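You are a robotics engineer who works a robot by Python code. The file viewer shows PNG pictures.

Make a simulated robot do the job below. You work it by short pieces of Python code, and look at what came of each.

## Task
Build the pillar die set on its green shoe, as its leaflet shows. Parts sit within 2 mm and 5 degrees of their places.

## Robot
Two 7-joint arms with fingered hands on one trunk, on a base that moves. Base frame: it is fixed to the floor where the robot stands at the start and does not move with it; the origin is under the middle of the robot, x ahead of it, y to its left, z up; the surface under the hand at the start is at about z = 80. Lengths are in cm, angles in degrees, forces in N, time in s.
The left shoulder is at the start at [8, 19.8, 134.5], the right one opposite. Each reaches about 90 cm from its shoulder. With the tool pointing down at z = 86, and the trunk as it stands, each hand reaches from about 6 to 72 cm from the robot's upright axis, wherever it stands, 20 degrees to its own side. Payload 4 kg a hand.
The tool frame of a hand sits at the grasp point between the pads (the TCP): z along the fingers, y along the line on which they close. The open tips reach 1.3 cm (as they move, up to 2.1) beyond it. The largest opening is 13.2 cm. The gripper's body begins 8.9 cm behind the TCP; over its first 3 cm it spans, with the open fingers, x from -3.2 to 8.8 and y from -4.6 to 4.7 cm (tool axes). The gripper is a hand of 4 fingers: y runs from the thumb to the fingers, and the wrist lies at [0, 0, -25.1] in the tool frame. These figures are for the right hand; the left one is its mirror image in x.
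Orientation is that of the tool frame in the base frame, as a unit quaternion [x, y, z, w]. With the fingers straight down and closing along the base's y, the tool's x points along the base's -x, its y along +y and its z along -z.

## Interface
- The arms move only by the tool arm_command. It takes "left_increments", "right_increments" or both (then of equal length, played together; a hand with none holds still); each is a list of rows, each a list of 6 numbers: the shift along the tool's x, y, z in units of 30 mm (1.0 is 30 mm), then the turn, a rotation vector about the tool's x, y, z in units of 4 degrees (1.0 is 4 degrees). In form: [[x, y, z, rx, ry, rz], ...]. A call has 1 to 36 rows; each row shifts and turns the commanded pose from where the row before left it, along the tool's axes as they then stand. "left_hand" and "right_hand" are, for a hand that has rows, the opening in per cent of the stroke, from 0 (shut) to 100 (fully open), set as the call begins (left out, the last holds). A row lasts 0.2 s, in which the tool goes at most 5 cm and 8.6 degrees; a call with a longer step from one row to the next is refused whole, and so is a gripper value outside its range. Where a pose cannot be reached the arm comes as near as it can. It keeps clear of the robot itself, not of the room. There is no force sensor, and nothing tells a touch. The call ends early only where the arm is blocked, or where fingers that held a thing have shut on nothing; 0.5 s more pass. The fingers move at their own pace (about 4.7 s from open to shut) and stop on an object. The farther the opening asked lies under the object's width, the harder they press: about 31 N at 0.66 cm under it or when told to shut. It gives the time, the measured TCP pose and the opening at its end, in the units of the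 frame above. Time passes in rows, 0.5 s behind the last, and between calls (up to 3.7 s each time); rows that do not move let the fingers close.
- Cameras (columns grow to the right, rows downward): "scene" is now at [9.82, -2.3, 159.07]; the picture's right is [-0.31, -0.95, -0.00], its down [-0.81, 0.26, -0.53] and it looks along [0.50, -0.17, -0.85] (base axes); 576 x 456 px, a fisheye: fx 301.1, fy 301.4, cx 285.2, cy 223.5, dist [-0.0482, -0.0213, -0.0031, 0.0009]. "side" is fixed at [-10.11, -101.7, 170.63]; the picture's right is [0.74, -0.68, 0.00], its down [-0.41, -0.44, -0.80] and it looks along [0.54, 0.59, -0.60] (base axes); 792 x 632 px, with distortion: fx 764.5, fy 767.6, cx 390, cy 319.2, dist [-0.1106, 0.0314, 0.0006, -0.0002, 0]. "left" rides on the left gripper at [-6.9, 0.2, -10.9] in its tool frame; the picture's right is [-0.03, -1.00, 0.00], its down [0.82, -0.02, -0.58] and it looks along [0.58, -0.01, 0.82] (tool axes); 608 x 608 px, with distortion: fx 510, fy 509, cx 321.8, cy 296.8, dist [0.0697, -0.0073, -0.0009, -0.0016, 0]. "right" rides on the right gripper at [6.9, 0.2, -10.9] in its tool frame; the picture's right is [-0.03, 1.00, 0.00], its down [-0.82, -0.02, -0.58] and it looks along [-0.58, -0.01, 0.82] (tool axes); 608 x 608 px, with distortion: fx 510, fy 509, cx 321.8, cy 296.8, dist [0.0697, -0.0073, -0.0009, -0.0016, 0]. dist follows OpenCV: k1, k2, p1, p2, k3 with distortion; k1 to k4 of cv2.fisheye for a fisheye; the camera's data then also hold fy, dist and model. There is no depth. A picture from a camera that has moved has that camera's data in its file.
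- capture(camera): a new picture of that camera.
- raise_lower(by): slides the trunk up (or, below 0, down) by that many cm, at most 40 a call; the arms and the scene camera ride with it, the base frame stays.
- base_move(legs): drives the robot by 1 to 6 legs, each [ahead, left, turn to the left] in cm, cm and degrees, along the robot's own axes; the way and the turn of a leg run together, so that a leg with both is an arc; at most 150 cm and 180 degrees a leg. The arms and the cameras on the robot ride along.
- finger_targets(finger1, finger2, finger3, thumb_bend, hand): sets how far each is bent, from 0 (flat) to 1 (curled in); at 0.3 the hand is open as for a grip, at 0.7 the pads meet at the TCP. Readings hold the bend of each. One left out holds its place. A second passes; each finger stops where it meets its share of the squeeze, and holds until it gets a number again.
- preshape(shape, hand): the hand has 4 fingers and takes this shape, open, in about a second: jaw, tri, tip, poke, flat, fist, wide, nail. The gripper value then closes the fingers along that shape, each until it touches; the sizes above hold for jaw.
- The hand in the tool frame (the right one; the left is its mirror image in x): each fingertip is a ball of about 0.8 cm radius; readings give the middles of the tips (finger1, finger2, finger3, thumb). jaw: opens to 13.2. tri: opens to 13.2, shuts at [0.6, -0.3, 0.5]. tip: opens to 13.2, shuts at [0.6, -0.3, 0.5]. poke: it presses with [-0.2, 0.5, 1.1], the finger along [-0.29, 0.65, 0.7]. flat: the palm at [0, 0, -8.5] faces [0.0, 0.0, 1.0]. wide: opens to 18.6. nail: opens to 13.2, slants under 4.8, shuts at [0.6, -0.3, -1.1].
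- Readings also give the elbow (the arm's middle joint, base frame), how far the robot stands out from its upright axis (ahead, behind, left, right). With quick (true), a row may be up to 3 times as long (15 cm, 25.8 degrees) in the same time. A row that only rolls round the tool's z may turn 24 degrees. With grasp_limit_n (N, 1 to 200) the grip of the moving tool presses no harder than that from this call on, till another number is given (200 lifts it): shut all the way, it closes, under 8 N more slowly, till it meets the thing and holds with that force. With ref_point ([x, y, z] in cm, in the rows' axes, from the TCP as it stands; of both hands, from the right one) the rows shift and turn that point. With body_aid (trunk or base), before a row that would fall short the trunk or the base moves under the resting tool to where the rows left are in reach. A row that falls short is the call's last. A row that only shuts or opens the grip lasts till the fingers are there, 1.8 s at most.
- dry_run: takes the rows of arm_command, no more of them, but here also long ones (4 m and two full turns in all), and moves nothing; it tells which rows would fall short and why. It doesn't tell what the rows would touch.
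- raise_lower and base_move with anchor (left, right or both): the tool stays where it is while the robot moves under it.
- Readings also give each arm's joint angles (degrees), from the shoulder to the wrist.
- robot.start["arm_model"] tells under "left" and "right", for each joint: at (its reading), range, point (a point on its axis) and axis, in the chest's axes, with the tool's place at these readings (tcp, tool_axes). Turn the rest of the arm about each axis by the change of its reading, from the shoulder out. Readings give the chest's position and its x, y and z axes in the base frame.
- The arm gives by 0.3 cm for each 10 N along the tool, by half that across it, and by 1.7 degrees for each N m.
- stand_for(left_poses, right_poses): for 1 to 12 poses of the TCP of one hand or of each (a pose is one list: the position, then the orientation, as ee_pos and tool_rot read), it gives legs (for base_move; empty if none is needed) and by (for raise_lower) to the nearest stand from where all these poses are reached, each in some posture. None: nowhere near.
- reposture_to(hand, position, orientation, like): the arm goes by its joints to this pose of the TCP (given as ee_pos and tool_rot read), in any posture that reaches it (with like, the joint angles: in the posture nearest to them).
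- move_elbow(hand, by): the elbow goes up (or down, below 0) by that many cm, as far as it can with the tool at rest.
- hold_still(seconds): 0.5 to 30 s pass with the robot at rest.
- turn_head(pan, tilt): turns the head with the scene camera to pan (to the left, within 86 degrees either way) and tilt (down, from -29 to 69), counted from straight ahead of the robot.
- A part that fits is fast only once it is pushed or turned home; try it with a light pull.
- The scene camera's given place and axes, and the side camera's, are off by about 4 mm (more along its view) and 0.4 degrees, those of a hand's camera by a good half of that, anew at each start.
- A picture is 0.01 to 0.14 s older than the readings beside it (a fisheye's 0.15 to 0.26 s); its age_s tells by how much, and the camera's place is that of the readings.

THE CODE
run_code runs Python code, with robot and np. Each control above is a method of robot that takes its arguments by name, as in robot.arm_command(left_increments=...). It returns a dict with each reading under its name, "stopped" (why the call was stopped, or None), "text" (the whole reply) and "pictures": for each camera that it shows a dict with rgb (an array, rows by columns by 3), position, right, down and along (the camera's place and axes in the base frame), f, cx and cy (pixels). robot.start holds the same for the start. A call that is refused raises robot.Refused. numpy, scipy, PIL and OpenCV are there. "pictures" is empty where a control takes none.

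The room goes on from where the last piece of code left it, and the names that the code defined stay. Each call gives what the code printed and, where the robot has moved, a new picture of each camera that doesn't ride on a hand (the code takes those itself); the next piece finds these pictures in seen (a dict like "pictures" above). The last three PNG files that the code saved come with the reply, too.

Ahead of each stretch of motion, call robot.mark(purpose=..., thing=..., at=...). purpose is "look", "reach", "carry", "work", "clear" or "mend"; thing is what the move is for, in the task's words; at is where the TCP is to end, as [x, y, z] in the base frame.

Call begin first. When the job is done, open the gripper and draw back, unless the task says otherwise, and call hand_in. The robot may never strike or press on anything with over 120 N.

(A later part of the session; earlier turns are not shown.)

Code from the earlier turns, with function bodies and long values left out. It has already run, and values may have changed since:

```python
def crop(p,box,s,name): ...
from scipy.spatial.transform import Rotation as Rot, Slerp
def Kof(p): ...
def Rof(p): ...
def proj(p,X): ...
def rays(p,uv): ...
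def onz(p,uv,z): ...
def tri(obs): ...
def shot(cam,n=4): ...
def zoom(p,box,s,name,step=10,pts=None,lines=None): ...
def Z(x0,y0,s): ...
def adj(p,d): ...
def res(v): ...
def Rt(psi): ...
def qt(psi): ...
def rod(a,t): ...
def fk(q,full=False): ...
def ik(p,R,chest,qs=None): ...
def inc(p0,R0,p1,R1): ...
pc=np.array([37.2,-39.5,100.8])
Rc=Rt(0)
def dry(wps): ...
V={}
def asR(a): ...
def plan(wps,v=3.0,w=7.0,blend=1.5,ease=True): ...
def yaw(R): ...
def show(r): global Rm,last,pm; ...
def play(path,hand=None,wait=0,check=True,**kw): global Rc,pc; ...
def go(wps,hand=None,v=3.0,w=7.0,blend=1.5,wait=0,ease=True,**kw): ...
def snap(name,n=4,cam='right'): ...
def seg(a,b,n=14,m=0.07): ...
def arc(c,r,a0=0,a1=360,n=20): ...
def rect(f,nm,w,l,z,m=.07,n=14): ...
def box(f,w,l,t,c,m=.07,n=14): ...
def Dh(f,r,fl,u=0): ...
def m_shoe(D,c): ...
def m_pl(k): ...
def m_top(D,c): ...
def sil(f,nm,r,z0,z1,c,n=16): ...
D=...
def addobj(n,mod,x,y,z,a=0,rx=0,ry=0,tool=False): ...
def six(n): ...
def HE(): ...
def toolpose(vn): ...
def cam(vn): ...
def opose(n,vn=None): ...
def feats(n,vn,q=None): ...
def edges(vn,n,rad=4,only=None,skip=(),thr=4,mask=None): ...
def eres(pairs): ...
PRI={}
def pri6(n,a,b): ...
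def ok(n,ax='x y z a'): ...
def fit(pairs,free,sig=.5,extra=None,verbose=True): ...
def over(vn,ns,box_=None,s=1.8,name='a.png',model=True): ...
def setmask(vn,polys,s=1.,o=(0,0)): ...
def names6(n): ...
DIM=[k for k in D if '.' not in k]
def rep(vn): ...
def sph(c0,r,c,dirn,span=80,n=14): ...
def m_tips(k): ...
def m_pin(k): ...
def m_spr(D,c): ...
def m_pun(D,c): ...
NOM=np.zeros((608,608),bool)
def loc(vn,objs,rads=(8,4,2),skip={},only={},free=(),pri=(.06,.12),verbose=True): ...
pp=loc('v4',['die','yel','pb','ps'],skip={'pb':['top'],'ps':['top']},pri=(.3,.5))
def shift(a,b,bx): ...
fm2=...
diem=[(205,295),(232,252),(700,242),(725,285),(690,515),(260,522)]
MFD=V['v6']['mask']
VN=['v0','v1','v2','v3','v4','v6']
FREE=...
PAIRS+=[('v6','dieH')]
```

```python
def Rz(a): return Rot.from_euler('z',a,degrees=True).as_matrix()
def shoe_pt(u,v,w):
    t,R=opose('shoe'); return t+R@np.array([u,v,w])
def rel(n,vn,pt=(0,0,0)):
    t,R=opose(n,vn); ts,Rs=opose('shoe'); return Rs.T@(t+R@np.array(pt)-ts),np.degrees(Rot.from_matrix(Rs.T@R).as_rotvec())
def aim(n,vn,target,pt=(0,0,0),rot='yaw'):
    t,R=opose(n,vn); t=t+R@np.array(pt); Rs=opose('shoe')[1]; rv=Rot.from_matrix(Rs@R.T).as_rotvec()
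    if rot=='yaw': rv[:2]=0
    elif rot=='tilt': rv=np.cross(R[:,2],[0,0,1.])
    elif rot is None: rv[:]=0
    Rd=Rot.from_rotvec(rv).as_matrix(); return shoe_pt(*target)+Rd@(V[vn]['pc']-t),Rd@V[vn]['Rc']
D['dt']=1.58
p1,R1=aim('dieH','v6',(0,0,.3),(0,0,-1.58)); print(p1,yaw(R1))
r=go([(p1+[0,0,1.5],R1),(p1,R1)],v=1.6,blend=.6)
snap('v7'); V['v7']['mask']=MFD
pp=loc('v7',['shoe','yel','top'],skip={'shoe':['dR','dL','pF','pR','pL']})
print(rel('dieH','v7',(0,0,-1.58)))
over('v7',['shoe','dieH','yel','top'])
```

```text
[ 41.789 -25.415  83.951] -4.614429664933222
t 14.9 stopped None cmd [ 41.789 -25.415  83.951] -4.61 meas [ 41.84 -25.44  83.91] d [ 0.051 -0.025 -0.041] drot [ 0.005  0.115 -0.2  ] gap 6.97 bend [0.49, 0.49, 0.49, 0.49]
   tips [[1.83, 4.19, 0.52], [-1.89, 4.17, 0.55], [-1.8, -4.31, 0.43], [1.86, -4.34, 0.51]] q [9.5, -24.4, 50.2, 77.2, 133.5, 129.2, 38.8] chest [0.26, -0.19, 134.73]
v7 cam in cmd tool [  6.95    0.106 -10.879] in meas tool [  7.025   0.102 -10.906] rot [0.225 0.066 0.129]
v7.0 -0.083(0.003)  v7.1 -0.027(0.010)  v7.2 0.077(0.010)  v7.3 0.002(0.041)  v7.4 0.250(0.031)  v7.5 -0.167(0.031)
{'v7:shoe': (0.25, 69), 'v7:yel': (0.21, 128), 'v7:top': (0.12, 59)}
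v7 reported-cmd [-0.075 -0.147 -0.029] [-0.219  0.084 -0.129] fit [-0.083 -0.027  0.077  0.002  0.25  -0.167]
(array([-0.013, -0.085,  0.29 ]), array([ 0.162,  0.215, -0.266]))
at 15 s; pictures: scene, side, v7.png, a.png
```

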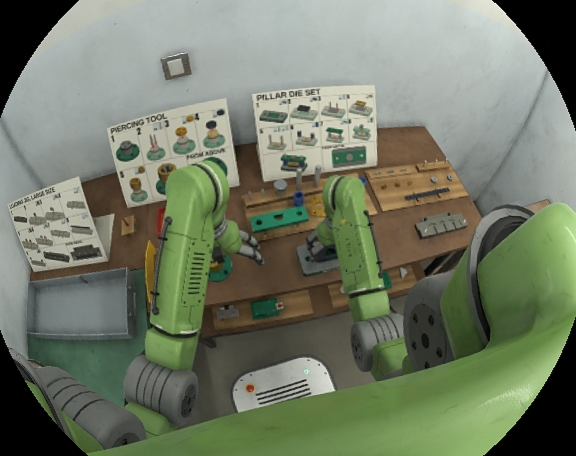

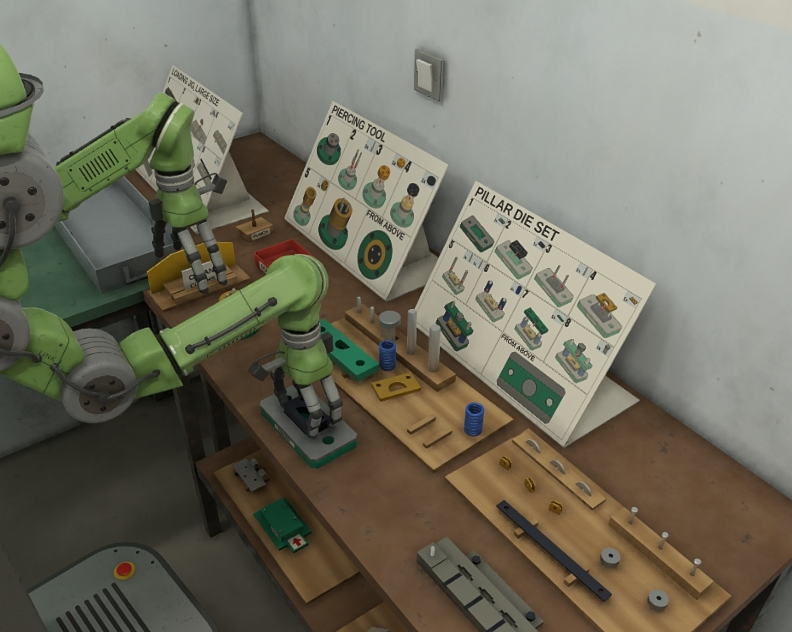

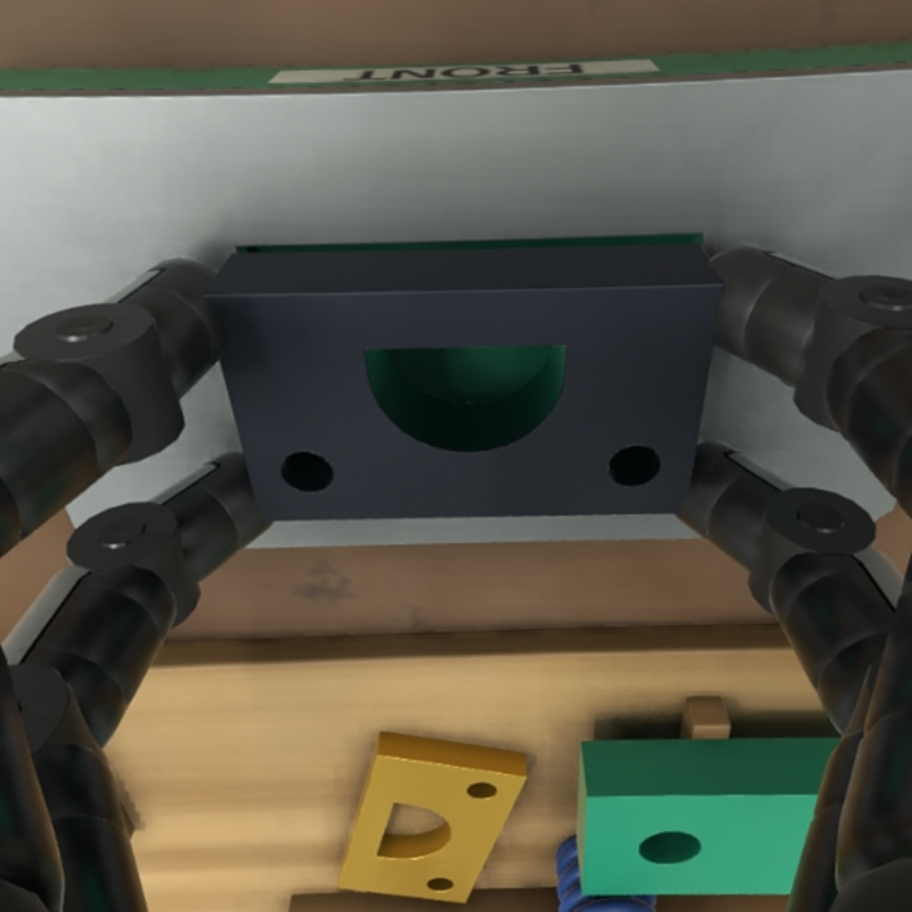

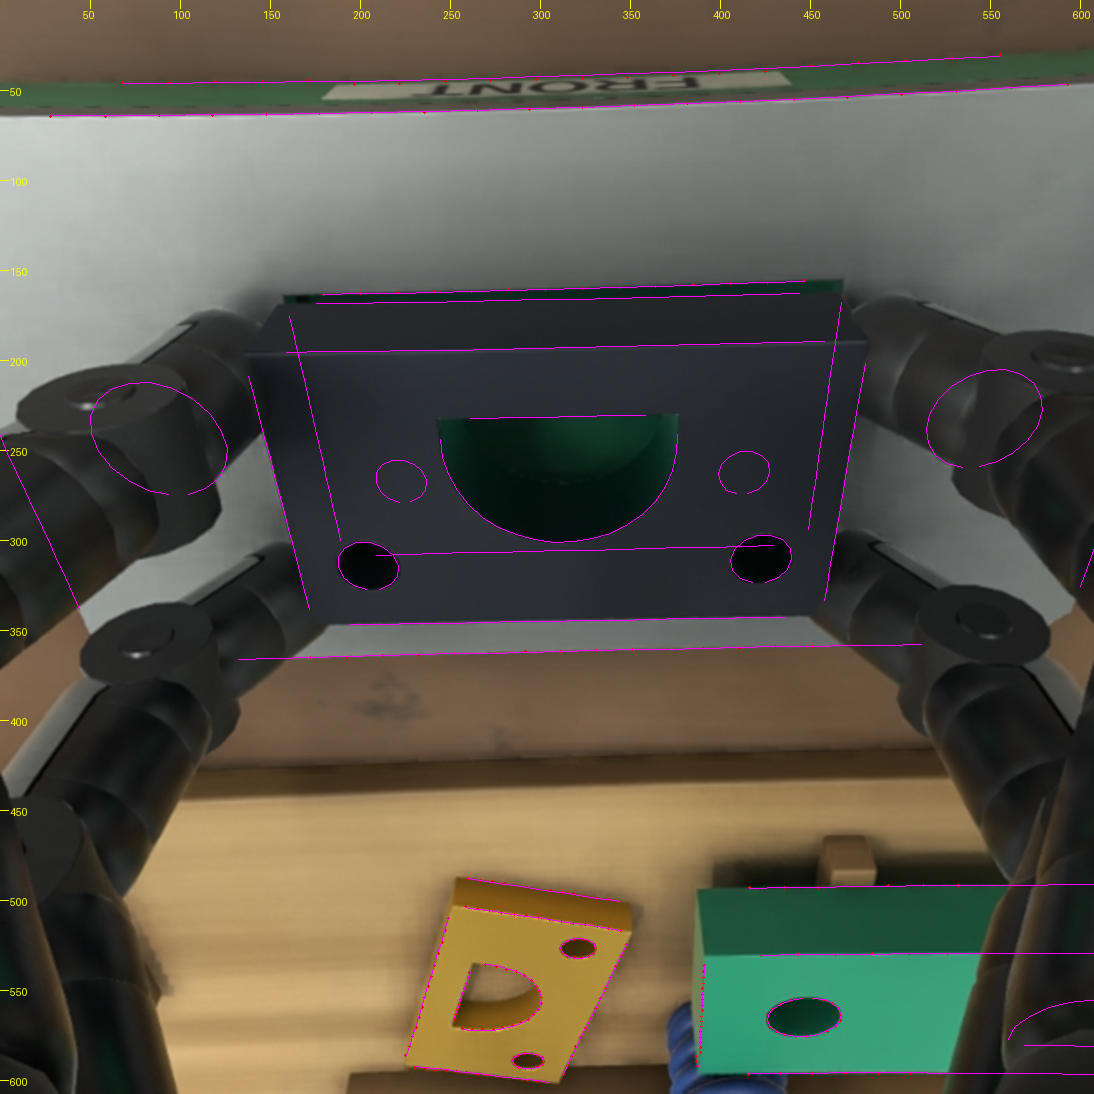

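```python
PAIRS+=pp
p1,R1=aim('dieH','v7',(0,-.01,.07),(0,0,-1.58))
r=go([(p1,R1)],v=.3)
snap('v8'); V['v8']['mask']=MFD
SK={'shoe':['dR','dL','pF','pR','pL']}
pp=loc('v8',['shoe','yel','top'],skip=SK)
print(rel('dieH','v8',(0,0,-1.58)))
zoom(V['v8'],(120,140,500,220),3.5,'v8.png',20)
```

```text
t 15.5 stopped None cmd [ 41.808 -25.341  83.731] -4.35 meas [ 41.84 -25.3   83.64] d [ 0.032  0.041 -0.091] drot [ 0.119  0.11  -0.008] gap 6.97 bend [0.49, 0.49, 0.49, 0.49]
   tips [[1.83, 4.19, 0.52], [-1.89, 4.17, 0.55], [-1.8, -4.31, 0.43], [1.86, -4.34, 0.51]] q [9.3, -24.2, 49.8, 77.0, 133.8, 128.8, 38.7] chest [0.25, -0.18, 134.73]
v8 cam in cmd tool [  6.882   0.18  -10.989] in meas tool [  6.933   0.157 -11.065] rot [ 0.026  0.096 -0.023]
v8.0 -0.064(0.003)  v8.1 0.021(0.009)  v8.2 0.047(0.010)  v8.3 0.019(0.039)  v8.4 0.236(0.033)  v8.5 0.021(0.030)
{'v8:shoe': (0.23, 57), 'v8:yel': (0.22, 124), 'v8:top': (0.12, 61)}
v8 reported-cmd [-0.002 -0.023  0.077] [-0.019  0.098  0.023] fit [-0.064  0.021  0.047  0.019  0.236  0.021]
(array([0.016, 0.04 , 0.04 ]), array([0.181, 0.203, 0.188]))
at 15 s; pictures: scene, side, v8.png
```

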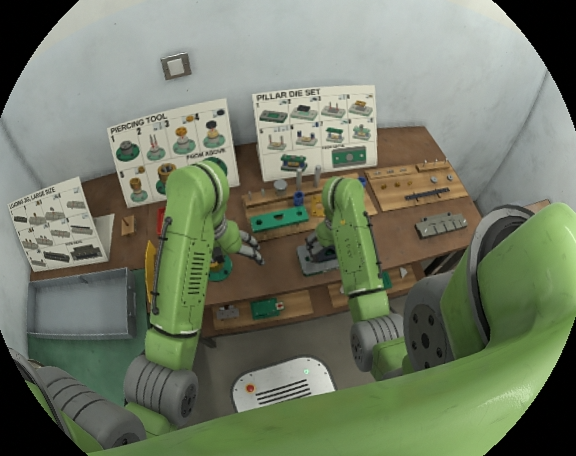

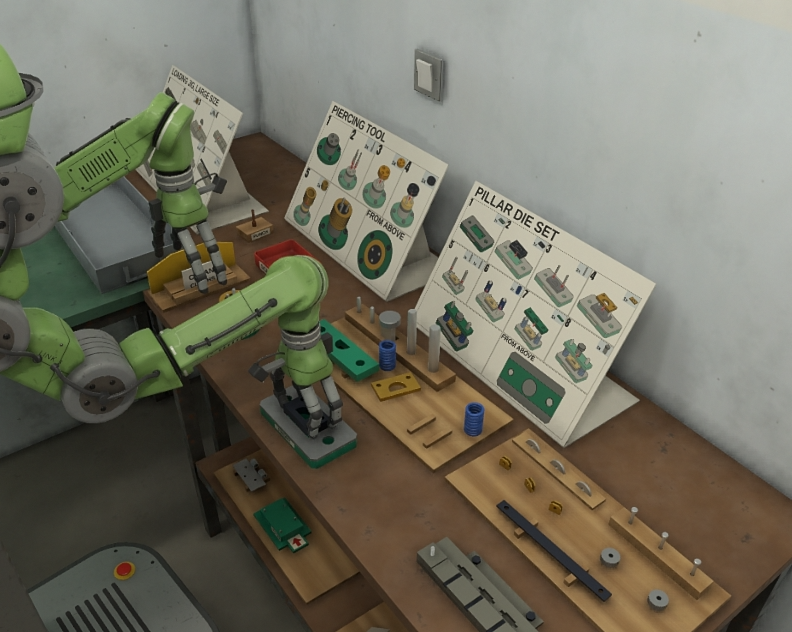

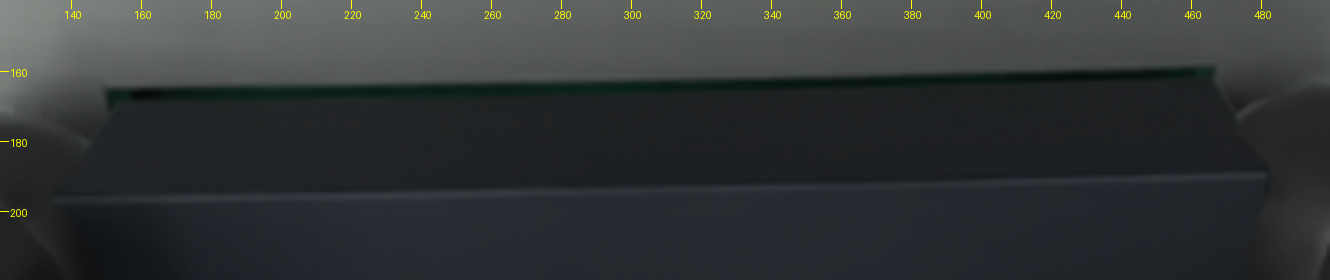

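```python
Rs=opose('shoe')[1]
p1=pc+Rs@[-.015,-.025,0]; R1=Rz(-.1)@Rc
r=play([(p1+[0,0,-.03],R1),(p1+[0,0,-.15],R1),(p1+[0,0,-.35],R1),(p1+[0,0,-.55],R1)])
snap('v9'); V['v9']['mask']=MFD
pp=loc('v9',['shoe','yel','top'],rads=(14,6,3,2),skip={'shoe':SK['shoe']+['pN']},pri=(.3,.6))
for rad in(6,3,2): edges('v9','dieH',rad,mask=NOM,thr=2,skip=['bN']); fit([('v9','dieH')],ok('dieH','x y z a rx ry'),verbose=rad==2)
PAIRS.remove(('v6','dieH'))
print(rel('dieH','v9',(0,0,-1.58)))
```

```text
t 16.5 stopped None cmd [ 41.791 -25.365  83.181] -4.45 meas [ 41.9  -25.32  83.61] d [0.109 0.045 0.429] drot [ 0.106 -0.234  0.092] gap 6.96 bend [0.49, 0.49, 0.49, 0.49]
   tips [[1.81, 4.31, 0.51], [-1.89, 4.17, 0.55], [-1.8, -4.31, 0.43], [1.86, -4.34, 0.51]] q [9.4, -23.9, 49.3, 77.0, 134.3, 128.3, 39.0] chest [0.11, -0.06, 134.66]
v9 cam in cmd tool [  6.869   0.213 -11.279] in meas tool [  6.931   0.194 -10.877] rot [-0.059 -0.226 -0.097]
v9.0 -0.042(0.003)  v9.1 0.077(0.009)  v9.2 0.478(0.010)  v9.3 0.100(0.041)  v9.4 0.030(0.034)  v9.5 0.155(0.031)
{'v9:shoe': (0.12, 56), 'v9:yel': (0.24, 123), 'v9:top': (0.14, 61)}
v9 reported-cmd [0.077 0.029 0.406] [ 0.041 -0.23   0.097] fit [-0.042  0.077  0.478  0.1    0.03   0.155]
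dieH.x -0.094(0.005)  dieH.y 0.058(0.004)  dieH.z 0.382(0.007)  dieH.a -0.007(0.102)  dieH.rx 0.090(0.161)  dieH.ry 0.026(0.119)
{'v9:dieH': (0.12, 111)}
(array([ 0.019,  0.073, -0.072]), array([0.187, 0.064, 0.151]))
at 17 s; pictures: scene, side, v9.png
```

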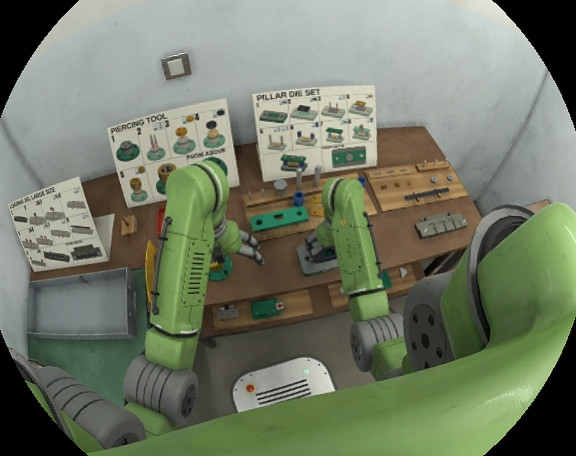

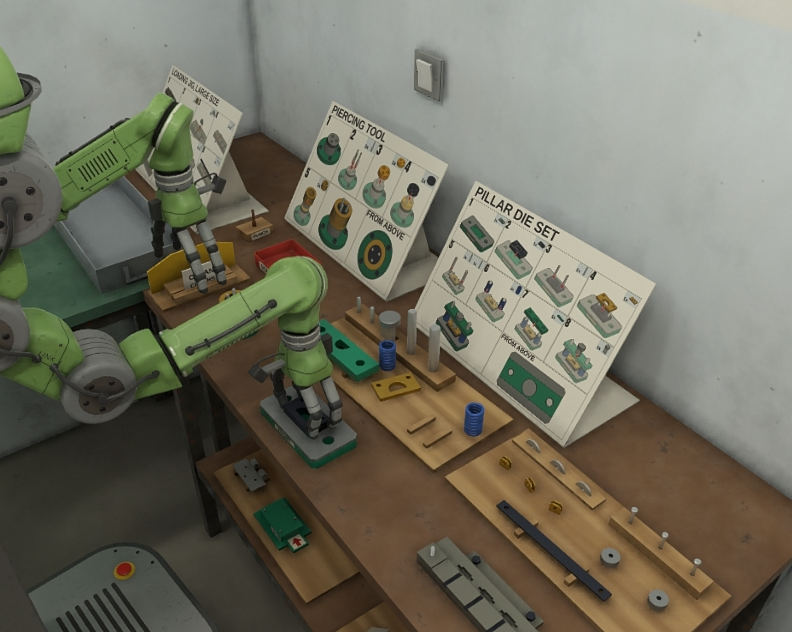

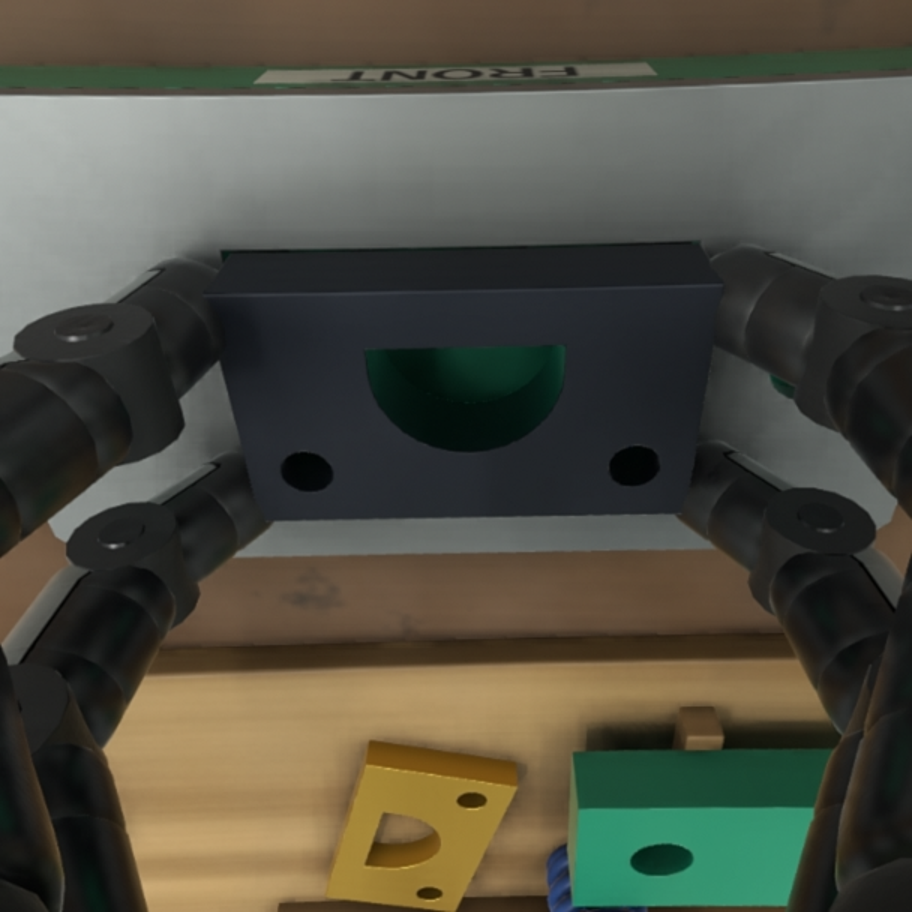

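```python
p1=pc+Rs@[-.005,-.035,0]
r=play([(p1+[0,0,.25],Rc),(p1+[0,0,.43],Rc)])
snap('v10'); V['v10']['mask']=MFD
pp=loc('v10',['shoe','yel','top'],rads=(8,4,2),skip={'shoe':SK['shoe']+['pN']},pri=(.3,.6))
print(rel('dieH','v10',(0,0,-1.58)))
zoom(V['v10'],(120,140,500,220),3.5,'v10.png',20)
```

```text
t 17.1 stopped None cmd [ 41.784 -25.399  83.611] -4.45 meas [ 41.92 -25.37  83.62] d [0.136 0.029 0.009] drot [0.119 0.11  0.206] gap 6.96 bend [0.49, 0.49, 0.49, 0.49]
   tips [[1.81, 4.31, 0.51], [-1.89, 4.17, 0.55], [-1.8, -4.31, 0.43], [1.86, -4.34, 0.51]] q [9.5, -24.1, 49.6, 77.0, 134.0, 128.6, 38.7] chest [0.28, -0.03, 134.67]
v10 cam in cmd tool [  6.877   0.287 -11.039] in meas tool [  7.032   0.293 -11.015] rot [ 0.044  0.073 -0.106]
v10.0 -0.024(0.003)  v10.1 0.062(0.009)  v10.2 0.052(0.010)  v10.3 0.115(0.045)  v10.4 0.157(0.035)  v10.5 0.161(0.031)
{'v10:shoe': (0.12, 55), 'v10:yel': (0.22, 122), 'v10:top': (0.12, 53)}
v10 reported-cmd [0.017 0.09  0.13 ] [-0.038  0.076  0.106] fit [-0.024  0.062  0.052  0.115  0.157  0.161]
(array([ 0.03 ,  0.024, -0.068]), array([0.192, 0.192, 0.157]))
at 17 s; pictures: scene, side, v10.png
```

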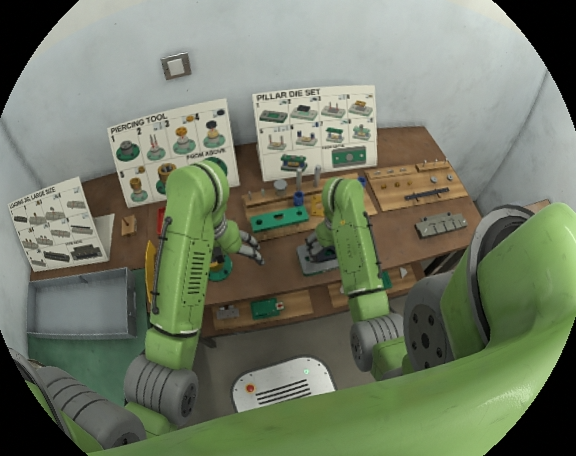

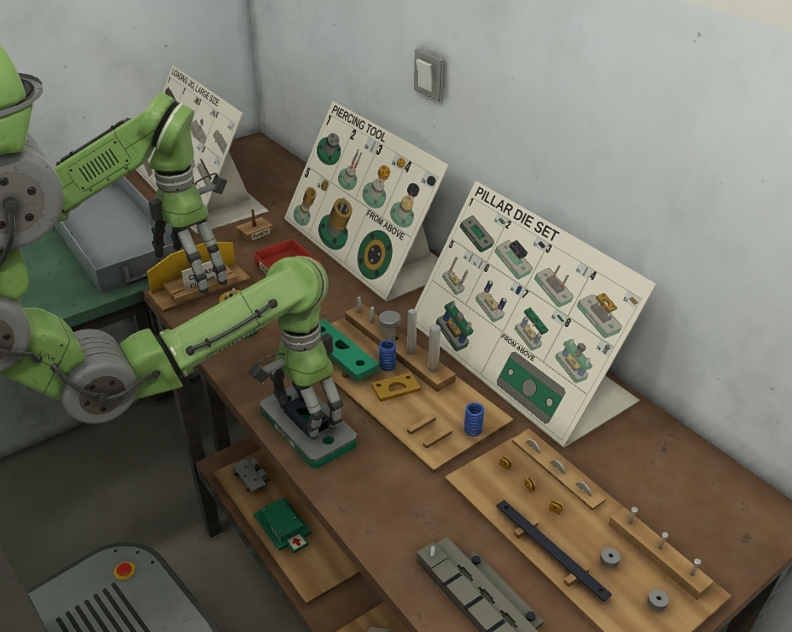

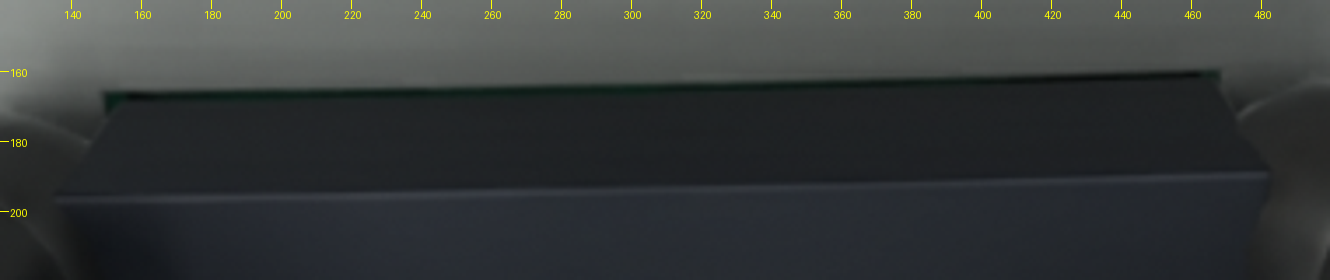

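```python
robot.mark(purpose='clear',thing='black die',at=[41.8,-25.4,90])
r=play([],hand=64,wait=1)
snap('v11'); V['v11']['mask']=MFD
pp=loc('v11',['shoe','yel','top'],rads=(8,4,2),skip={'shoe':SK['shoe']+['pN']},pri=(.3,.6))
addobj('dieS','die',*shoe_pt(0,0,1.1),D['shoe.a'])
for rad in(10,6,3,2): edges('v11','dieS',rad,mask=NOM,thr=2,skip=['bN']); fit([('v11','dieS')],ok('dieS','x y z a rx ry'),sig=max(.5,rad/4),verbose=rad==2)
print(rel('dieS','v11'))
over('v11',['shoe','dieS'],name='v11.png')
```

```text
t 18.3 stopped None cmd [ 41.784 -25.399  83.611] -4.45 meas [ 41.89 -25.37  83.61] d [ 0.106  0.029 -0.001] drot [0.004 0.115 0.206] gap 8.21 bend [0.45, 0.45, 0.44, 0.45]
   tips [[1.81, 5.03, 0.46], [-1.84, 5.0, 0.52], [-1.8, -4.96, 0.47], [1.75, -5.0, 0.56]] q [9.4, -24.0, 49.6, 77.0, 133.9, 128.6, 38.8] chest [0.24, -0.05, 134.69]
v11 cam in cmd tool [  6.898   0.305 -11.019] in meas tool [  7.023   0.292 -11.006] rot [ 0.103  0.088 -0.09 ]
v11.0 -0.041(0.003)  v11.1 0.056(0.010)  v11.2 0.084(0.010)  v11.3 0.017(0.046)  v11.4 0.225(0.035)  v11.5 0.148(0.031)
{'v11:shoe': (0.12, 55), 'v11:yel': (0.21, 123), 'v11:top': (0.12, 53)}
v11 reported-cmd [-0.007  0.097  0.109] [-0.096  0.096  0.09 ] fit [-0.041  0.056  0.084  0.017  0.225  0.148]
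dieS.x 41.620(0.004)  dieS.y -25.284(0.003)  dieS.z 83.661(0.007)  dieS.a -4.501(0.086)  dieS.rx -0.080(0.149)  dieS.ry 0.261(0.117)
{'v11:dieS': (0.1, 114)}
(array([-0.014,  0.003,  1.128]), array([-0.1  ,  0.254, -0.05 ]))
at 18 s; pictures: scene, side, v11.png
```

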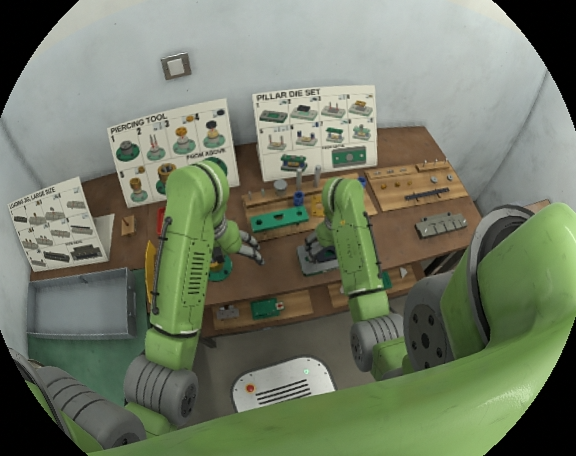

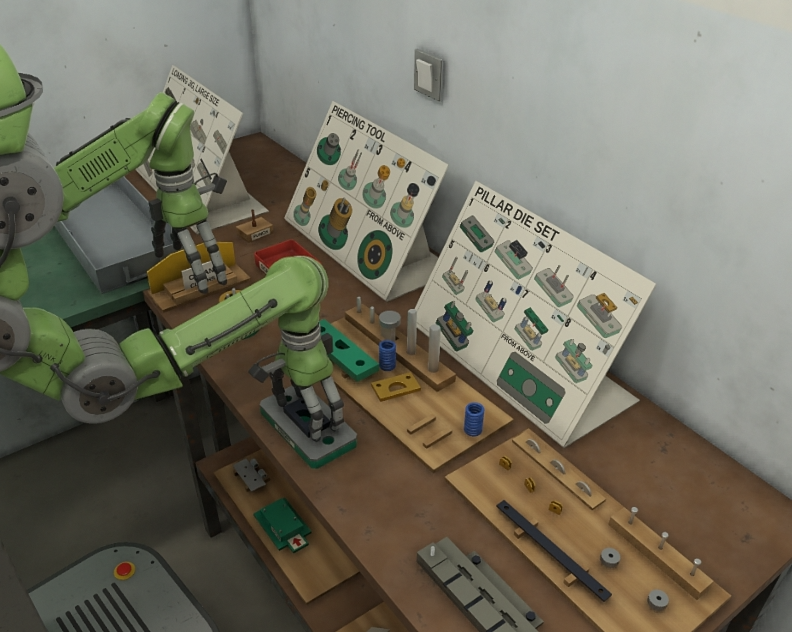

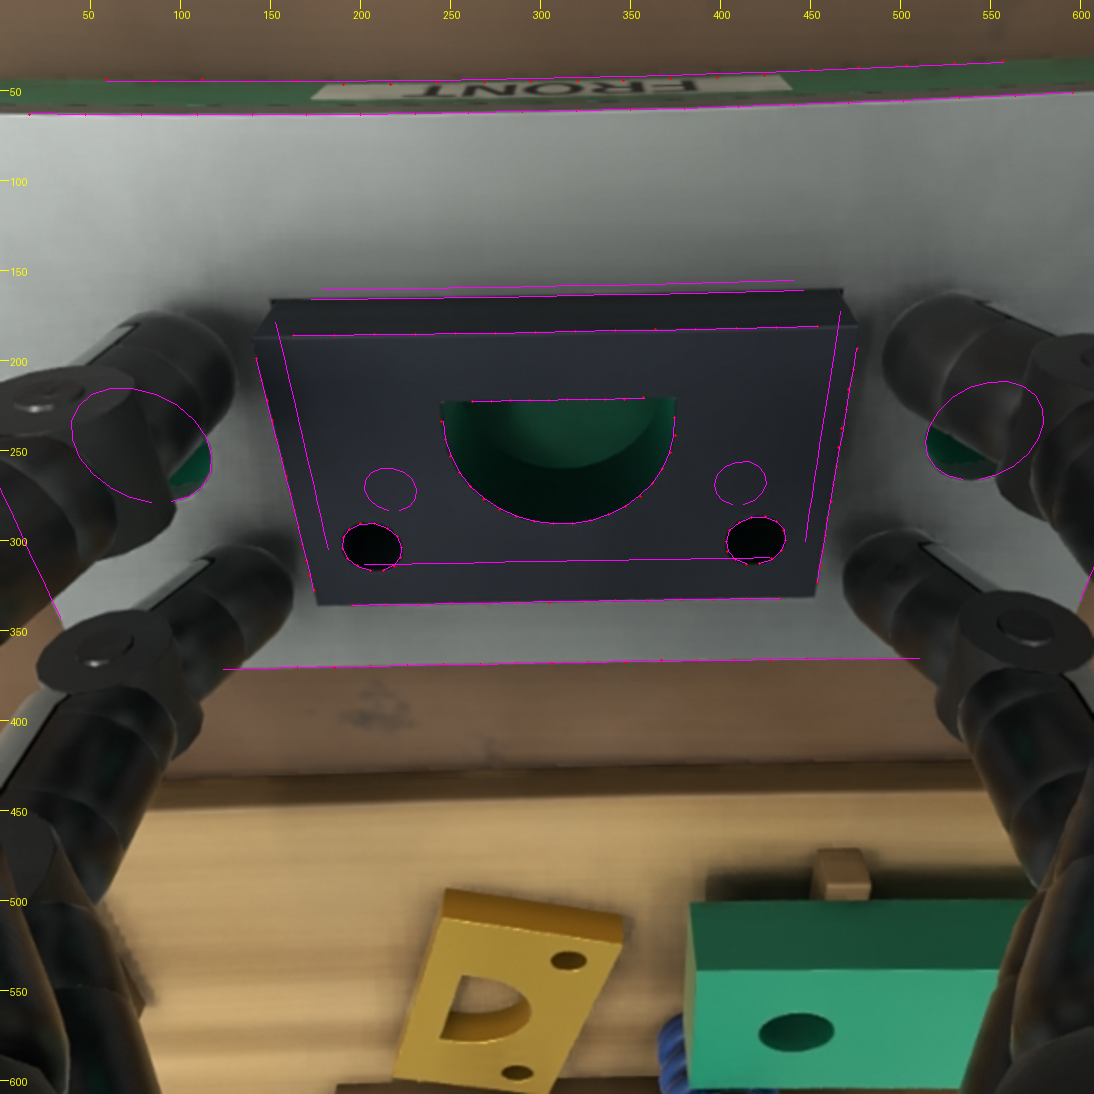

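```python
r=go([([41.8,-25.4,87],-4.45),([44.5,-23.7,91],5)],v=2.6)
snap('v12')
robot.mark(purpose='reach',thing='first dowel',at=[67,-9,86.2])
r=robot.preshape(shape='tip',hand='right'); show(r)
snap('v13');
```

```text
t 19.6 stopped None cmd [ 44.5 -23.7  91. ] 5.0 meas [ 44.55 -23.61  90.97] d [ 0.05  0.09 -0.03] drot [ 0.005 -0.114 -0.071] gap 8.21 bend [0.45, 0.45, 0.44, 0.45]
   tips [[1.81, 5.03, 0.46], [-1.84, 5.0, 0.52], [-1.8, -4.96, 0.47], [1.75, -5.0, 0.56]] q [6.1, -23.7, 63.4, 71.2, 123.3, 143.6, 22.3] chest [0.28, -0.04, 134.69]
v12 cam in cmd tool [  7.052   0.165 -10.89 ] in meas tool [  7.088   0.07  -10.934] rot [ 0.135 -0.225  0.219]
t 20.5 stopped None cmd [ 44.5 -23.7  91. ] 5.0 meas [ 44.51 -23.64  90.95] d [ 0.01  0.06 -0.05] drot [-0.109 -0.119 -0.185] gap 12.9 bend [0.3, 0.3, 0.3, 0.32]
   tips [[1.75, 7.27, 0.59], [-1.9, 7.31, 0.58], [-1.79, -7.36, 0.46], [1.79, -7.3, 0.61]] q [6.2, -23.7, 63.4, 71.2, 123.4, 143.5, 22.4] chest [0.26, -0.05, 134.69]
v13 cam in cmd tool [  7.095   0.139 -10.87 ] in meas tool [  7.089   0.034 -10.934] rot [ 0.092 -0.244  0.307]
at 20 s; pictures: scene, side, v12.png, v13.png
```

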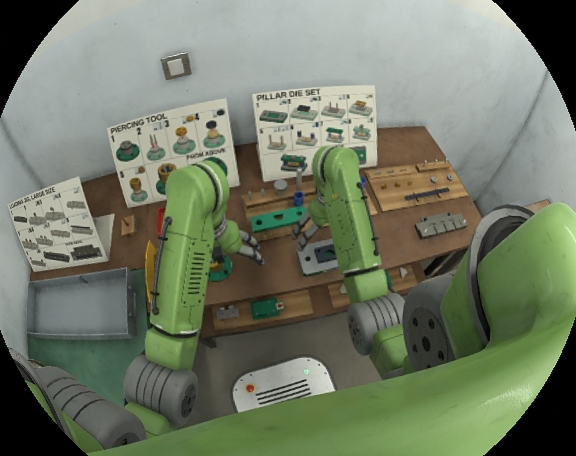

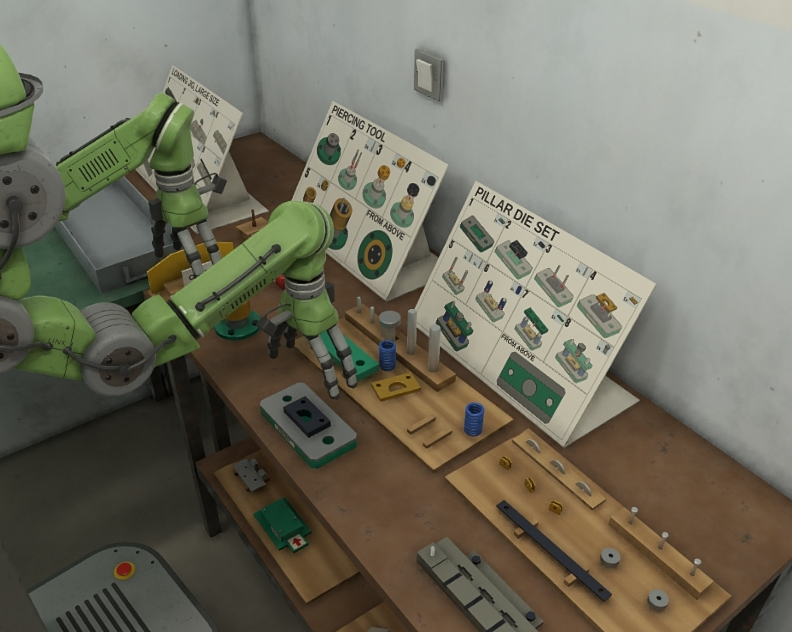

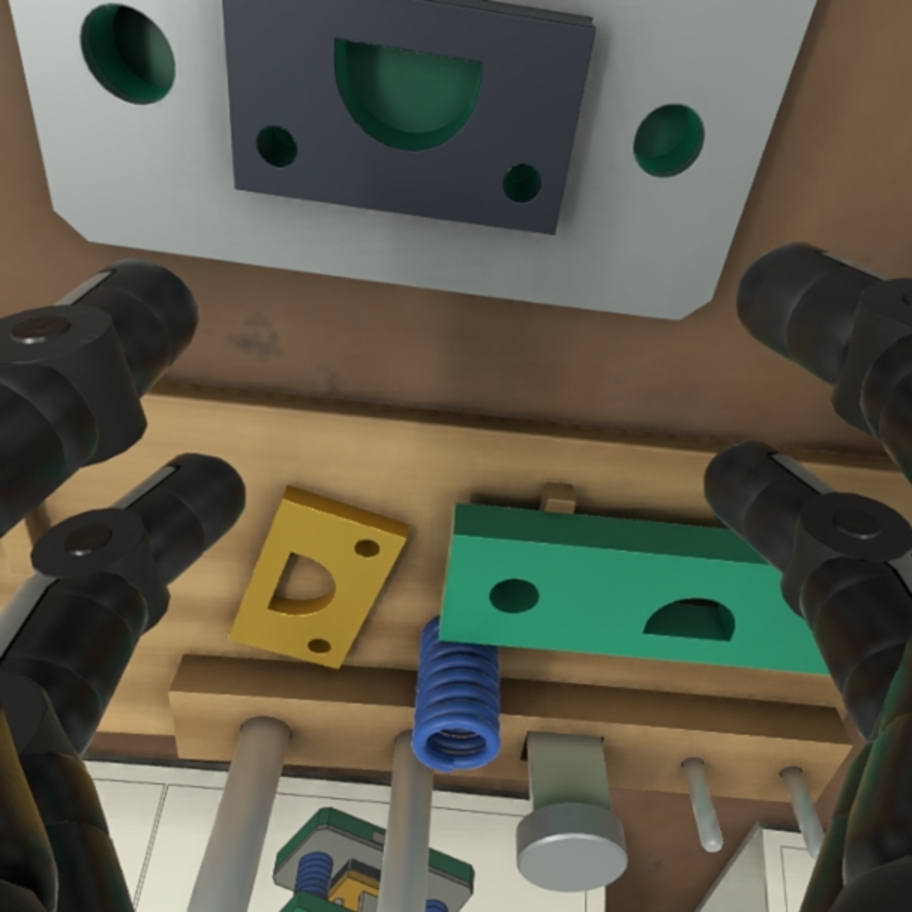

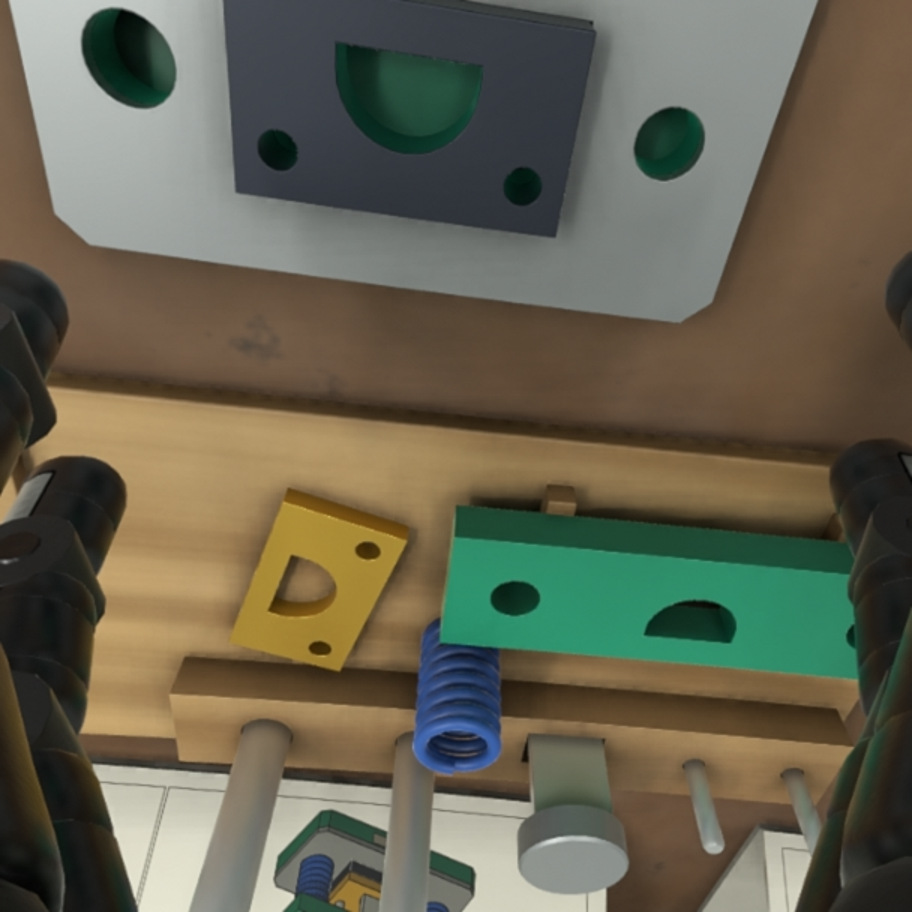

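```python
fm3=[[(0,330),(130,255),(185,270),(200,330),(150,430),(195,448),(250,490),(165,600),(95,740),(130,912),(0,912)],[(912,275),(800,238),(745,265),(733,310),(835,400),(870,495),(760,435),(705,460),(700,500),(790,620),(885,780),(810,912),(912,912)]]
setmask('v12',fm3,1.5)
D.update({'d2.x':66.7,'d2.y':-13.3,'d2.z':86.52}); D.update({'dieS.rx':0,'dieS.ry':0})
pp=loc('v12',['shoe','yel','top','dieS'],skip={'shoe':['dR','dL','pF','pR','pL','pN']},free=ok('dieS')); PAIRS+=pp
print(rel('dieS','v12'))
def pinch_tcp(xy,z,psi,px=1.8): return np.array([xy[0],xy[1],z])-Rt(psi)@[px,0,0]
h=pinch_tcp((66.97,-9.05),91.5,55)
r=go([([58,-14,94],35),(h,55)],hand=20,v=2.0,blend=3)
snap('v14');
```

```text
v12.0 0.002(0.005)  v12.1 0.001(0.007)  v12.2 -0.012(0.006)  v12.3 -0.004(0.034)  v12.4 -0.075(0.023)  v12.5 -0.130(0.015)  dieS.x 41.630(0.006)  dieS.y -25.286(0.005)  dieS.z 83.672(0.015)  dieS.a -4.452(0.073)
{'v12:shoe': (0.08, 90), 'v12:yel': (0.11, 128), 'v12:top': (0.14, 108), 'v12:dieS': (0.18, 103)}
v12 reported-cmd [-0.103 -0.096  0.018] [-0.115 -0.236 -0.219] fit [ 0.002  0.001 -0.012 -0.004 -0.075 -0.13 ]
(array([-0.004,  0.001,  1.139]), array([ 0.   ,  0.   , -0.001]))
t 24.8 stopped None cmd [68.002 -7.576 91.5  ] 55.0 meas [67.99 -7.56 91.35] d [-0.012  0.016 -0.15 ] drot [ 0.053 -0.102 -0.076] gap 2.6 bend [0.62, 0.62, 0.62, 0.62]
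   tips [[1.81, 2.08, 0.46], [-1.75, 2.07, 0.49], [-1.83, -2.1, 0.41], [1.8, -2.16, 0.5]] q [-11.5, 54.9, 11.2, 21.1, 146.7, 105.4, 13.2] chest [0.36, -0.13, 134.93]
v14 cam in cmd tool [  7.062   0.21  -10.83 ] in meas tool [  7.048   0.171 -10.993] rot [ 0.135 -0.052  0.012]
at 25 s; pictures: scene, side, v14.png
```

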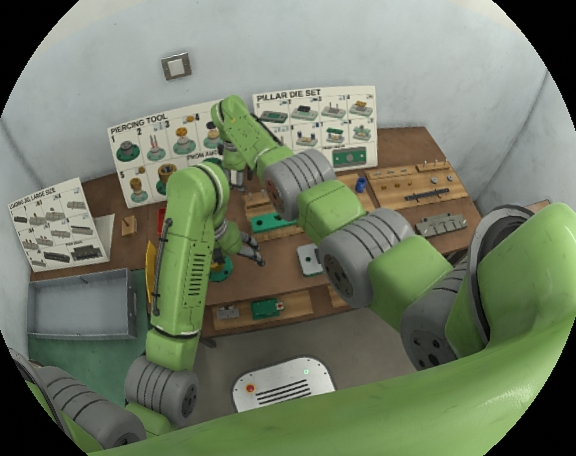

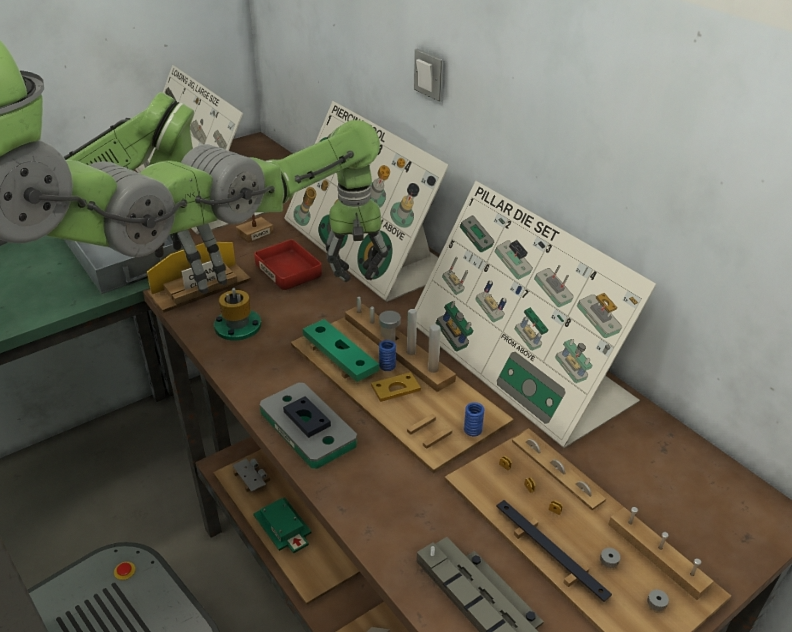

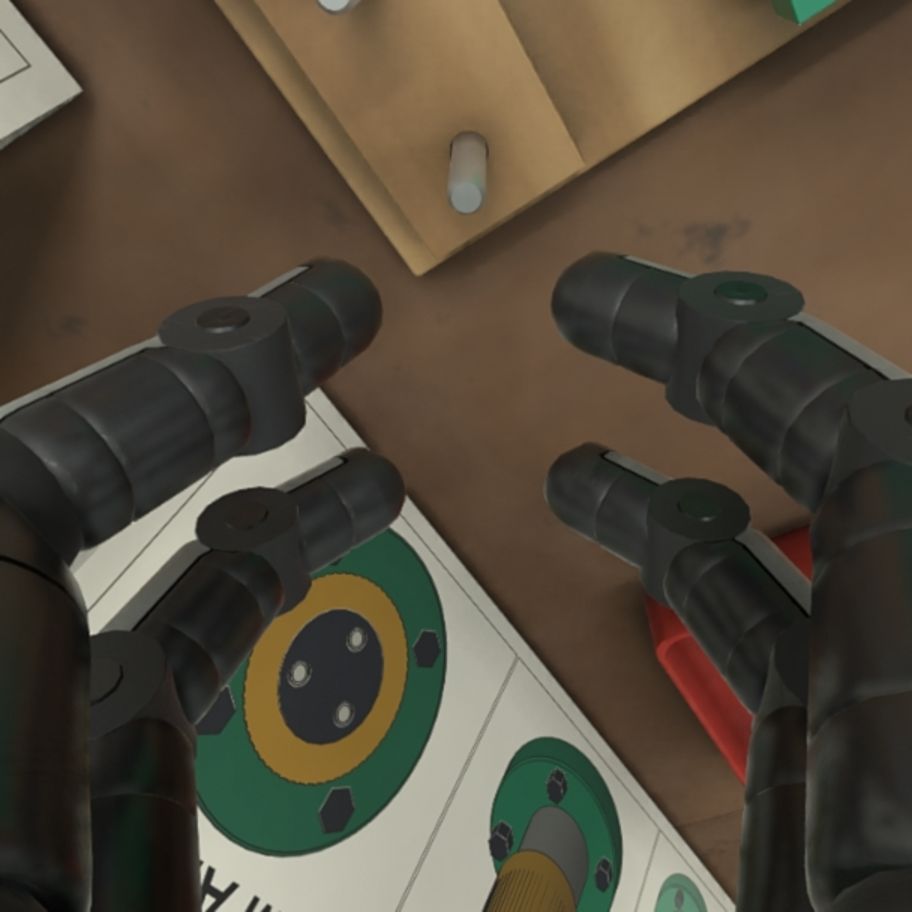

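```python
def fit_tips(vn,y,only=None):
    D.update(fAy=y,fAz=-.1,ftr=.79); D['tipsA.x']=-.04
    for rad in(10,5,3):
        edges(vn,'tipsA',rad,mask=NOM,thr=3,only=only); fit([(vn,'tipsA')],['fAy','fAz','tipsA.y'],sig=1,verbose=rad==3)
fit_tips('v14',2.2); over('v14',['tipsA','d1'],(150,60,480,400),3.2)
fit_tips('v11',5.0)
fit_tips('v7',4.5);over('v7',['tipsA'],(0,130,608,400),2.2,name='b.png')
pri6('v14',.06,.12)
for rad in(4,2):
    prs=[('v14','d1'),('v12','d1'),('v12','d2'),('v1','d1'),('v1','d2'),('v2','d1')]
    for a,b in prs: edges(a,b,rad,thr=3)
    fit(prs,ok('d1','x y z')+ok('d2','x y z')+names6('v14'),extra=lambda:[(D['d1.z']-D['d2.z'])/.005],verbose=rad==2)
```

```text
fAy 2.092(0.006)  fAz -0.029(0.013)  tipsA.y 0.099(0.006)
{'v14:tipsA': (0.59, 56)}
fAy 4.933(0.007)  fAz -0.061(0.012)  tipsA.y 0.073(0.006)
{'v11:tipsA': (0.51, 56)}
fAy 4.304(0.013)  fAz -0.185(0.019)  tipsA.y 0.076(0.013)
{'v7:tipsA': (0.76, 25)}
d1.x 66.943(0.006)  d1.y -9.083(0.008)  d1.z 86.527(0.006)  d2.x 66.685(0.011)  d2.y -13.268(0.007)  d2.z 86.528(0.007)  v14.0 0.035(0.016)  v14.1 0.055(0.017)  v14.2 0.044(0.050)  v14.3 0.004(0.109)  v14.4 -0.041(0.105)  v14.5 -0.000(0.120)
{'v14:d1': (0.17, 56), 'v12:d1': (0.19, 40), 'v12:d2': (0.14, 56), 'v1:d1': (0.13, 56), 'v1:d2': (0.14, 56), 'v2:d1': (0.14, 56)}
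at 25 s; pictures: a.png, b.png
```

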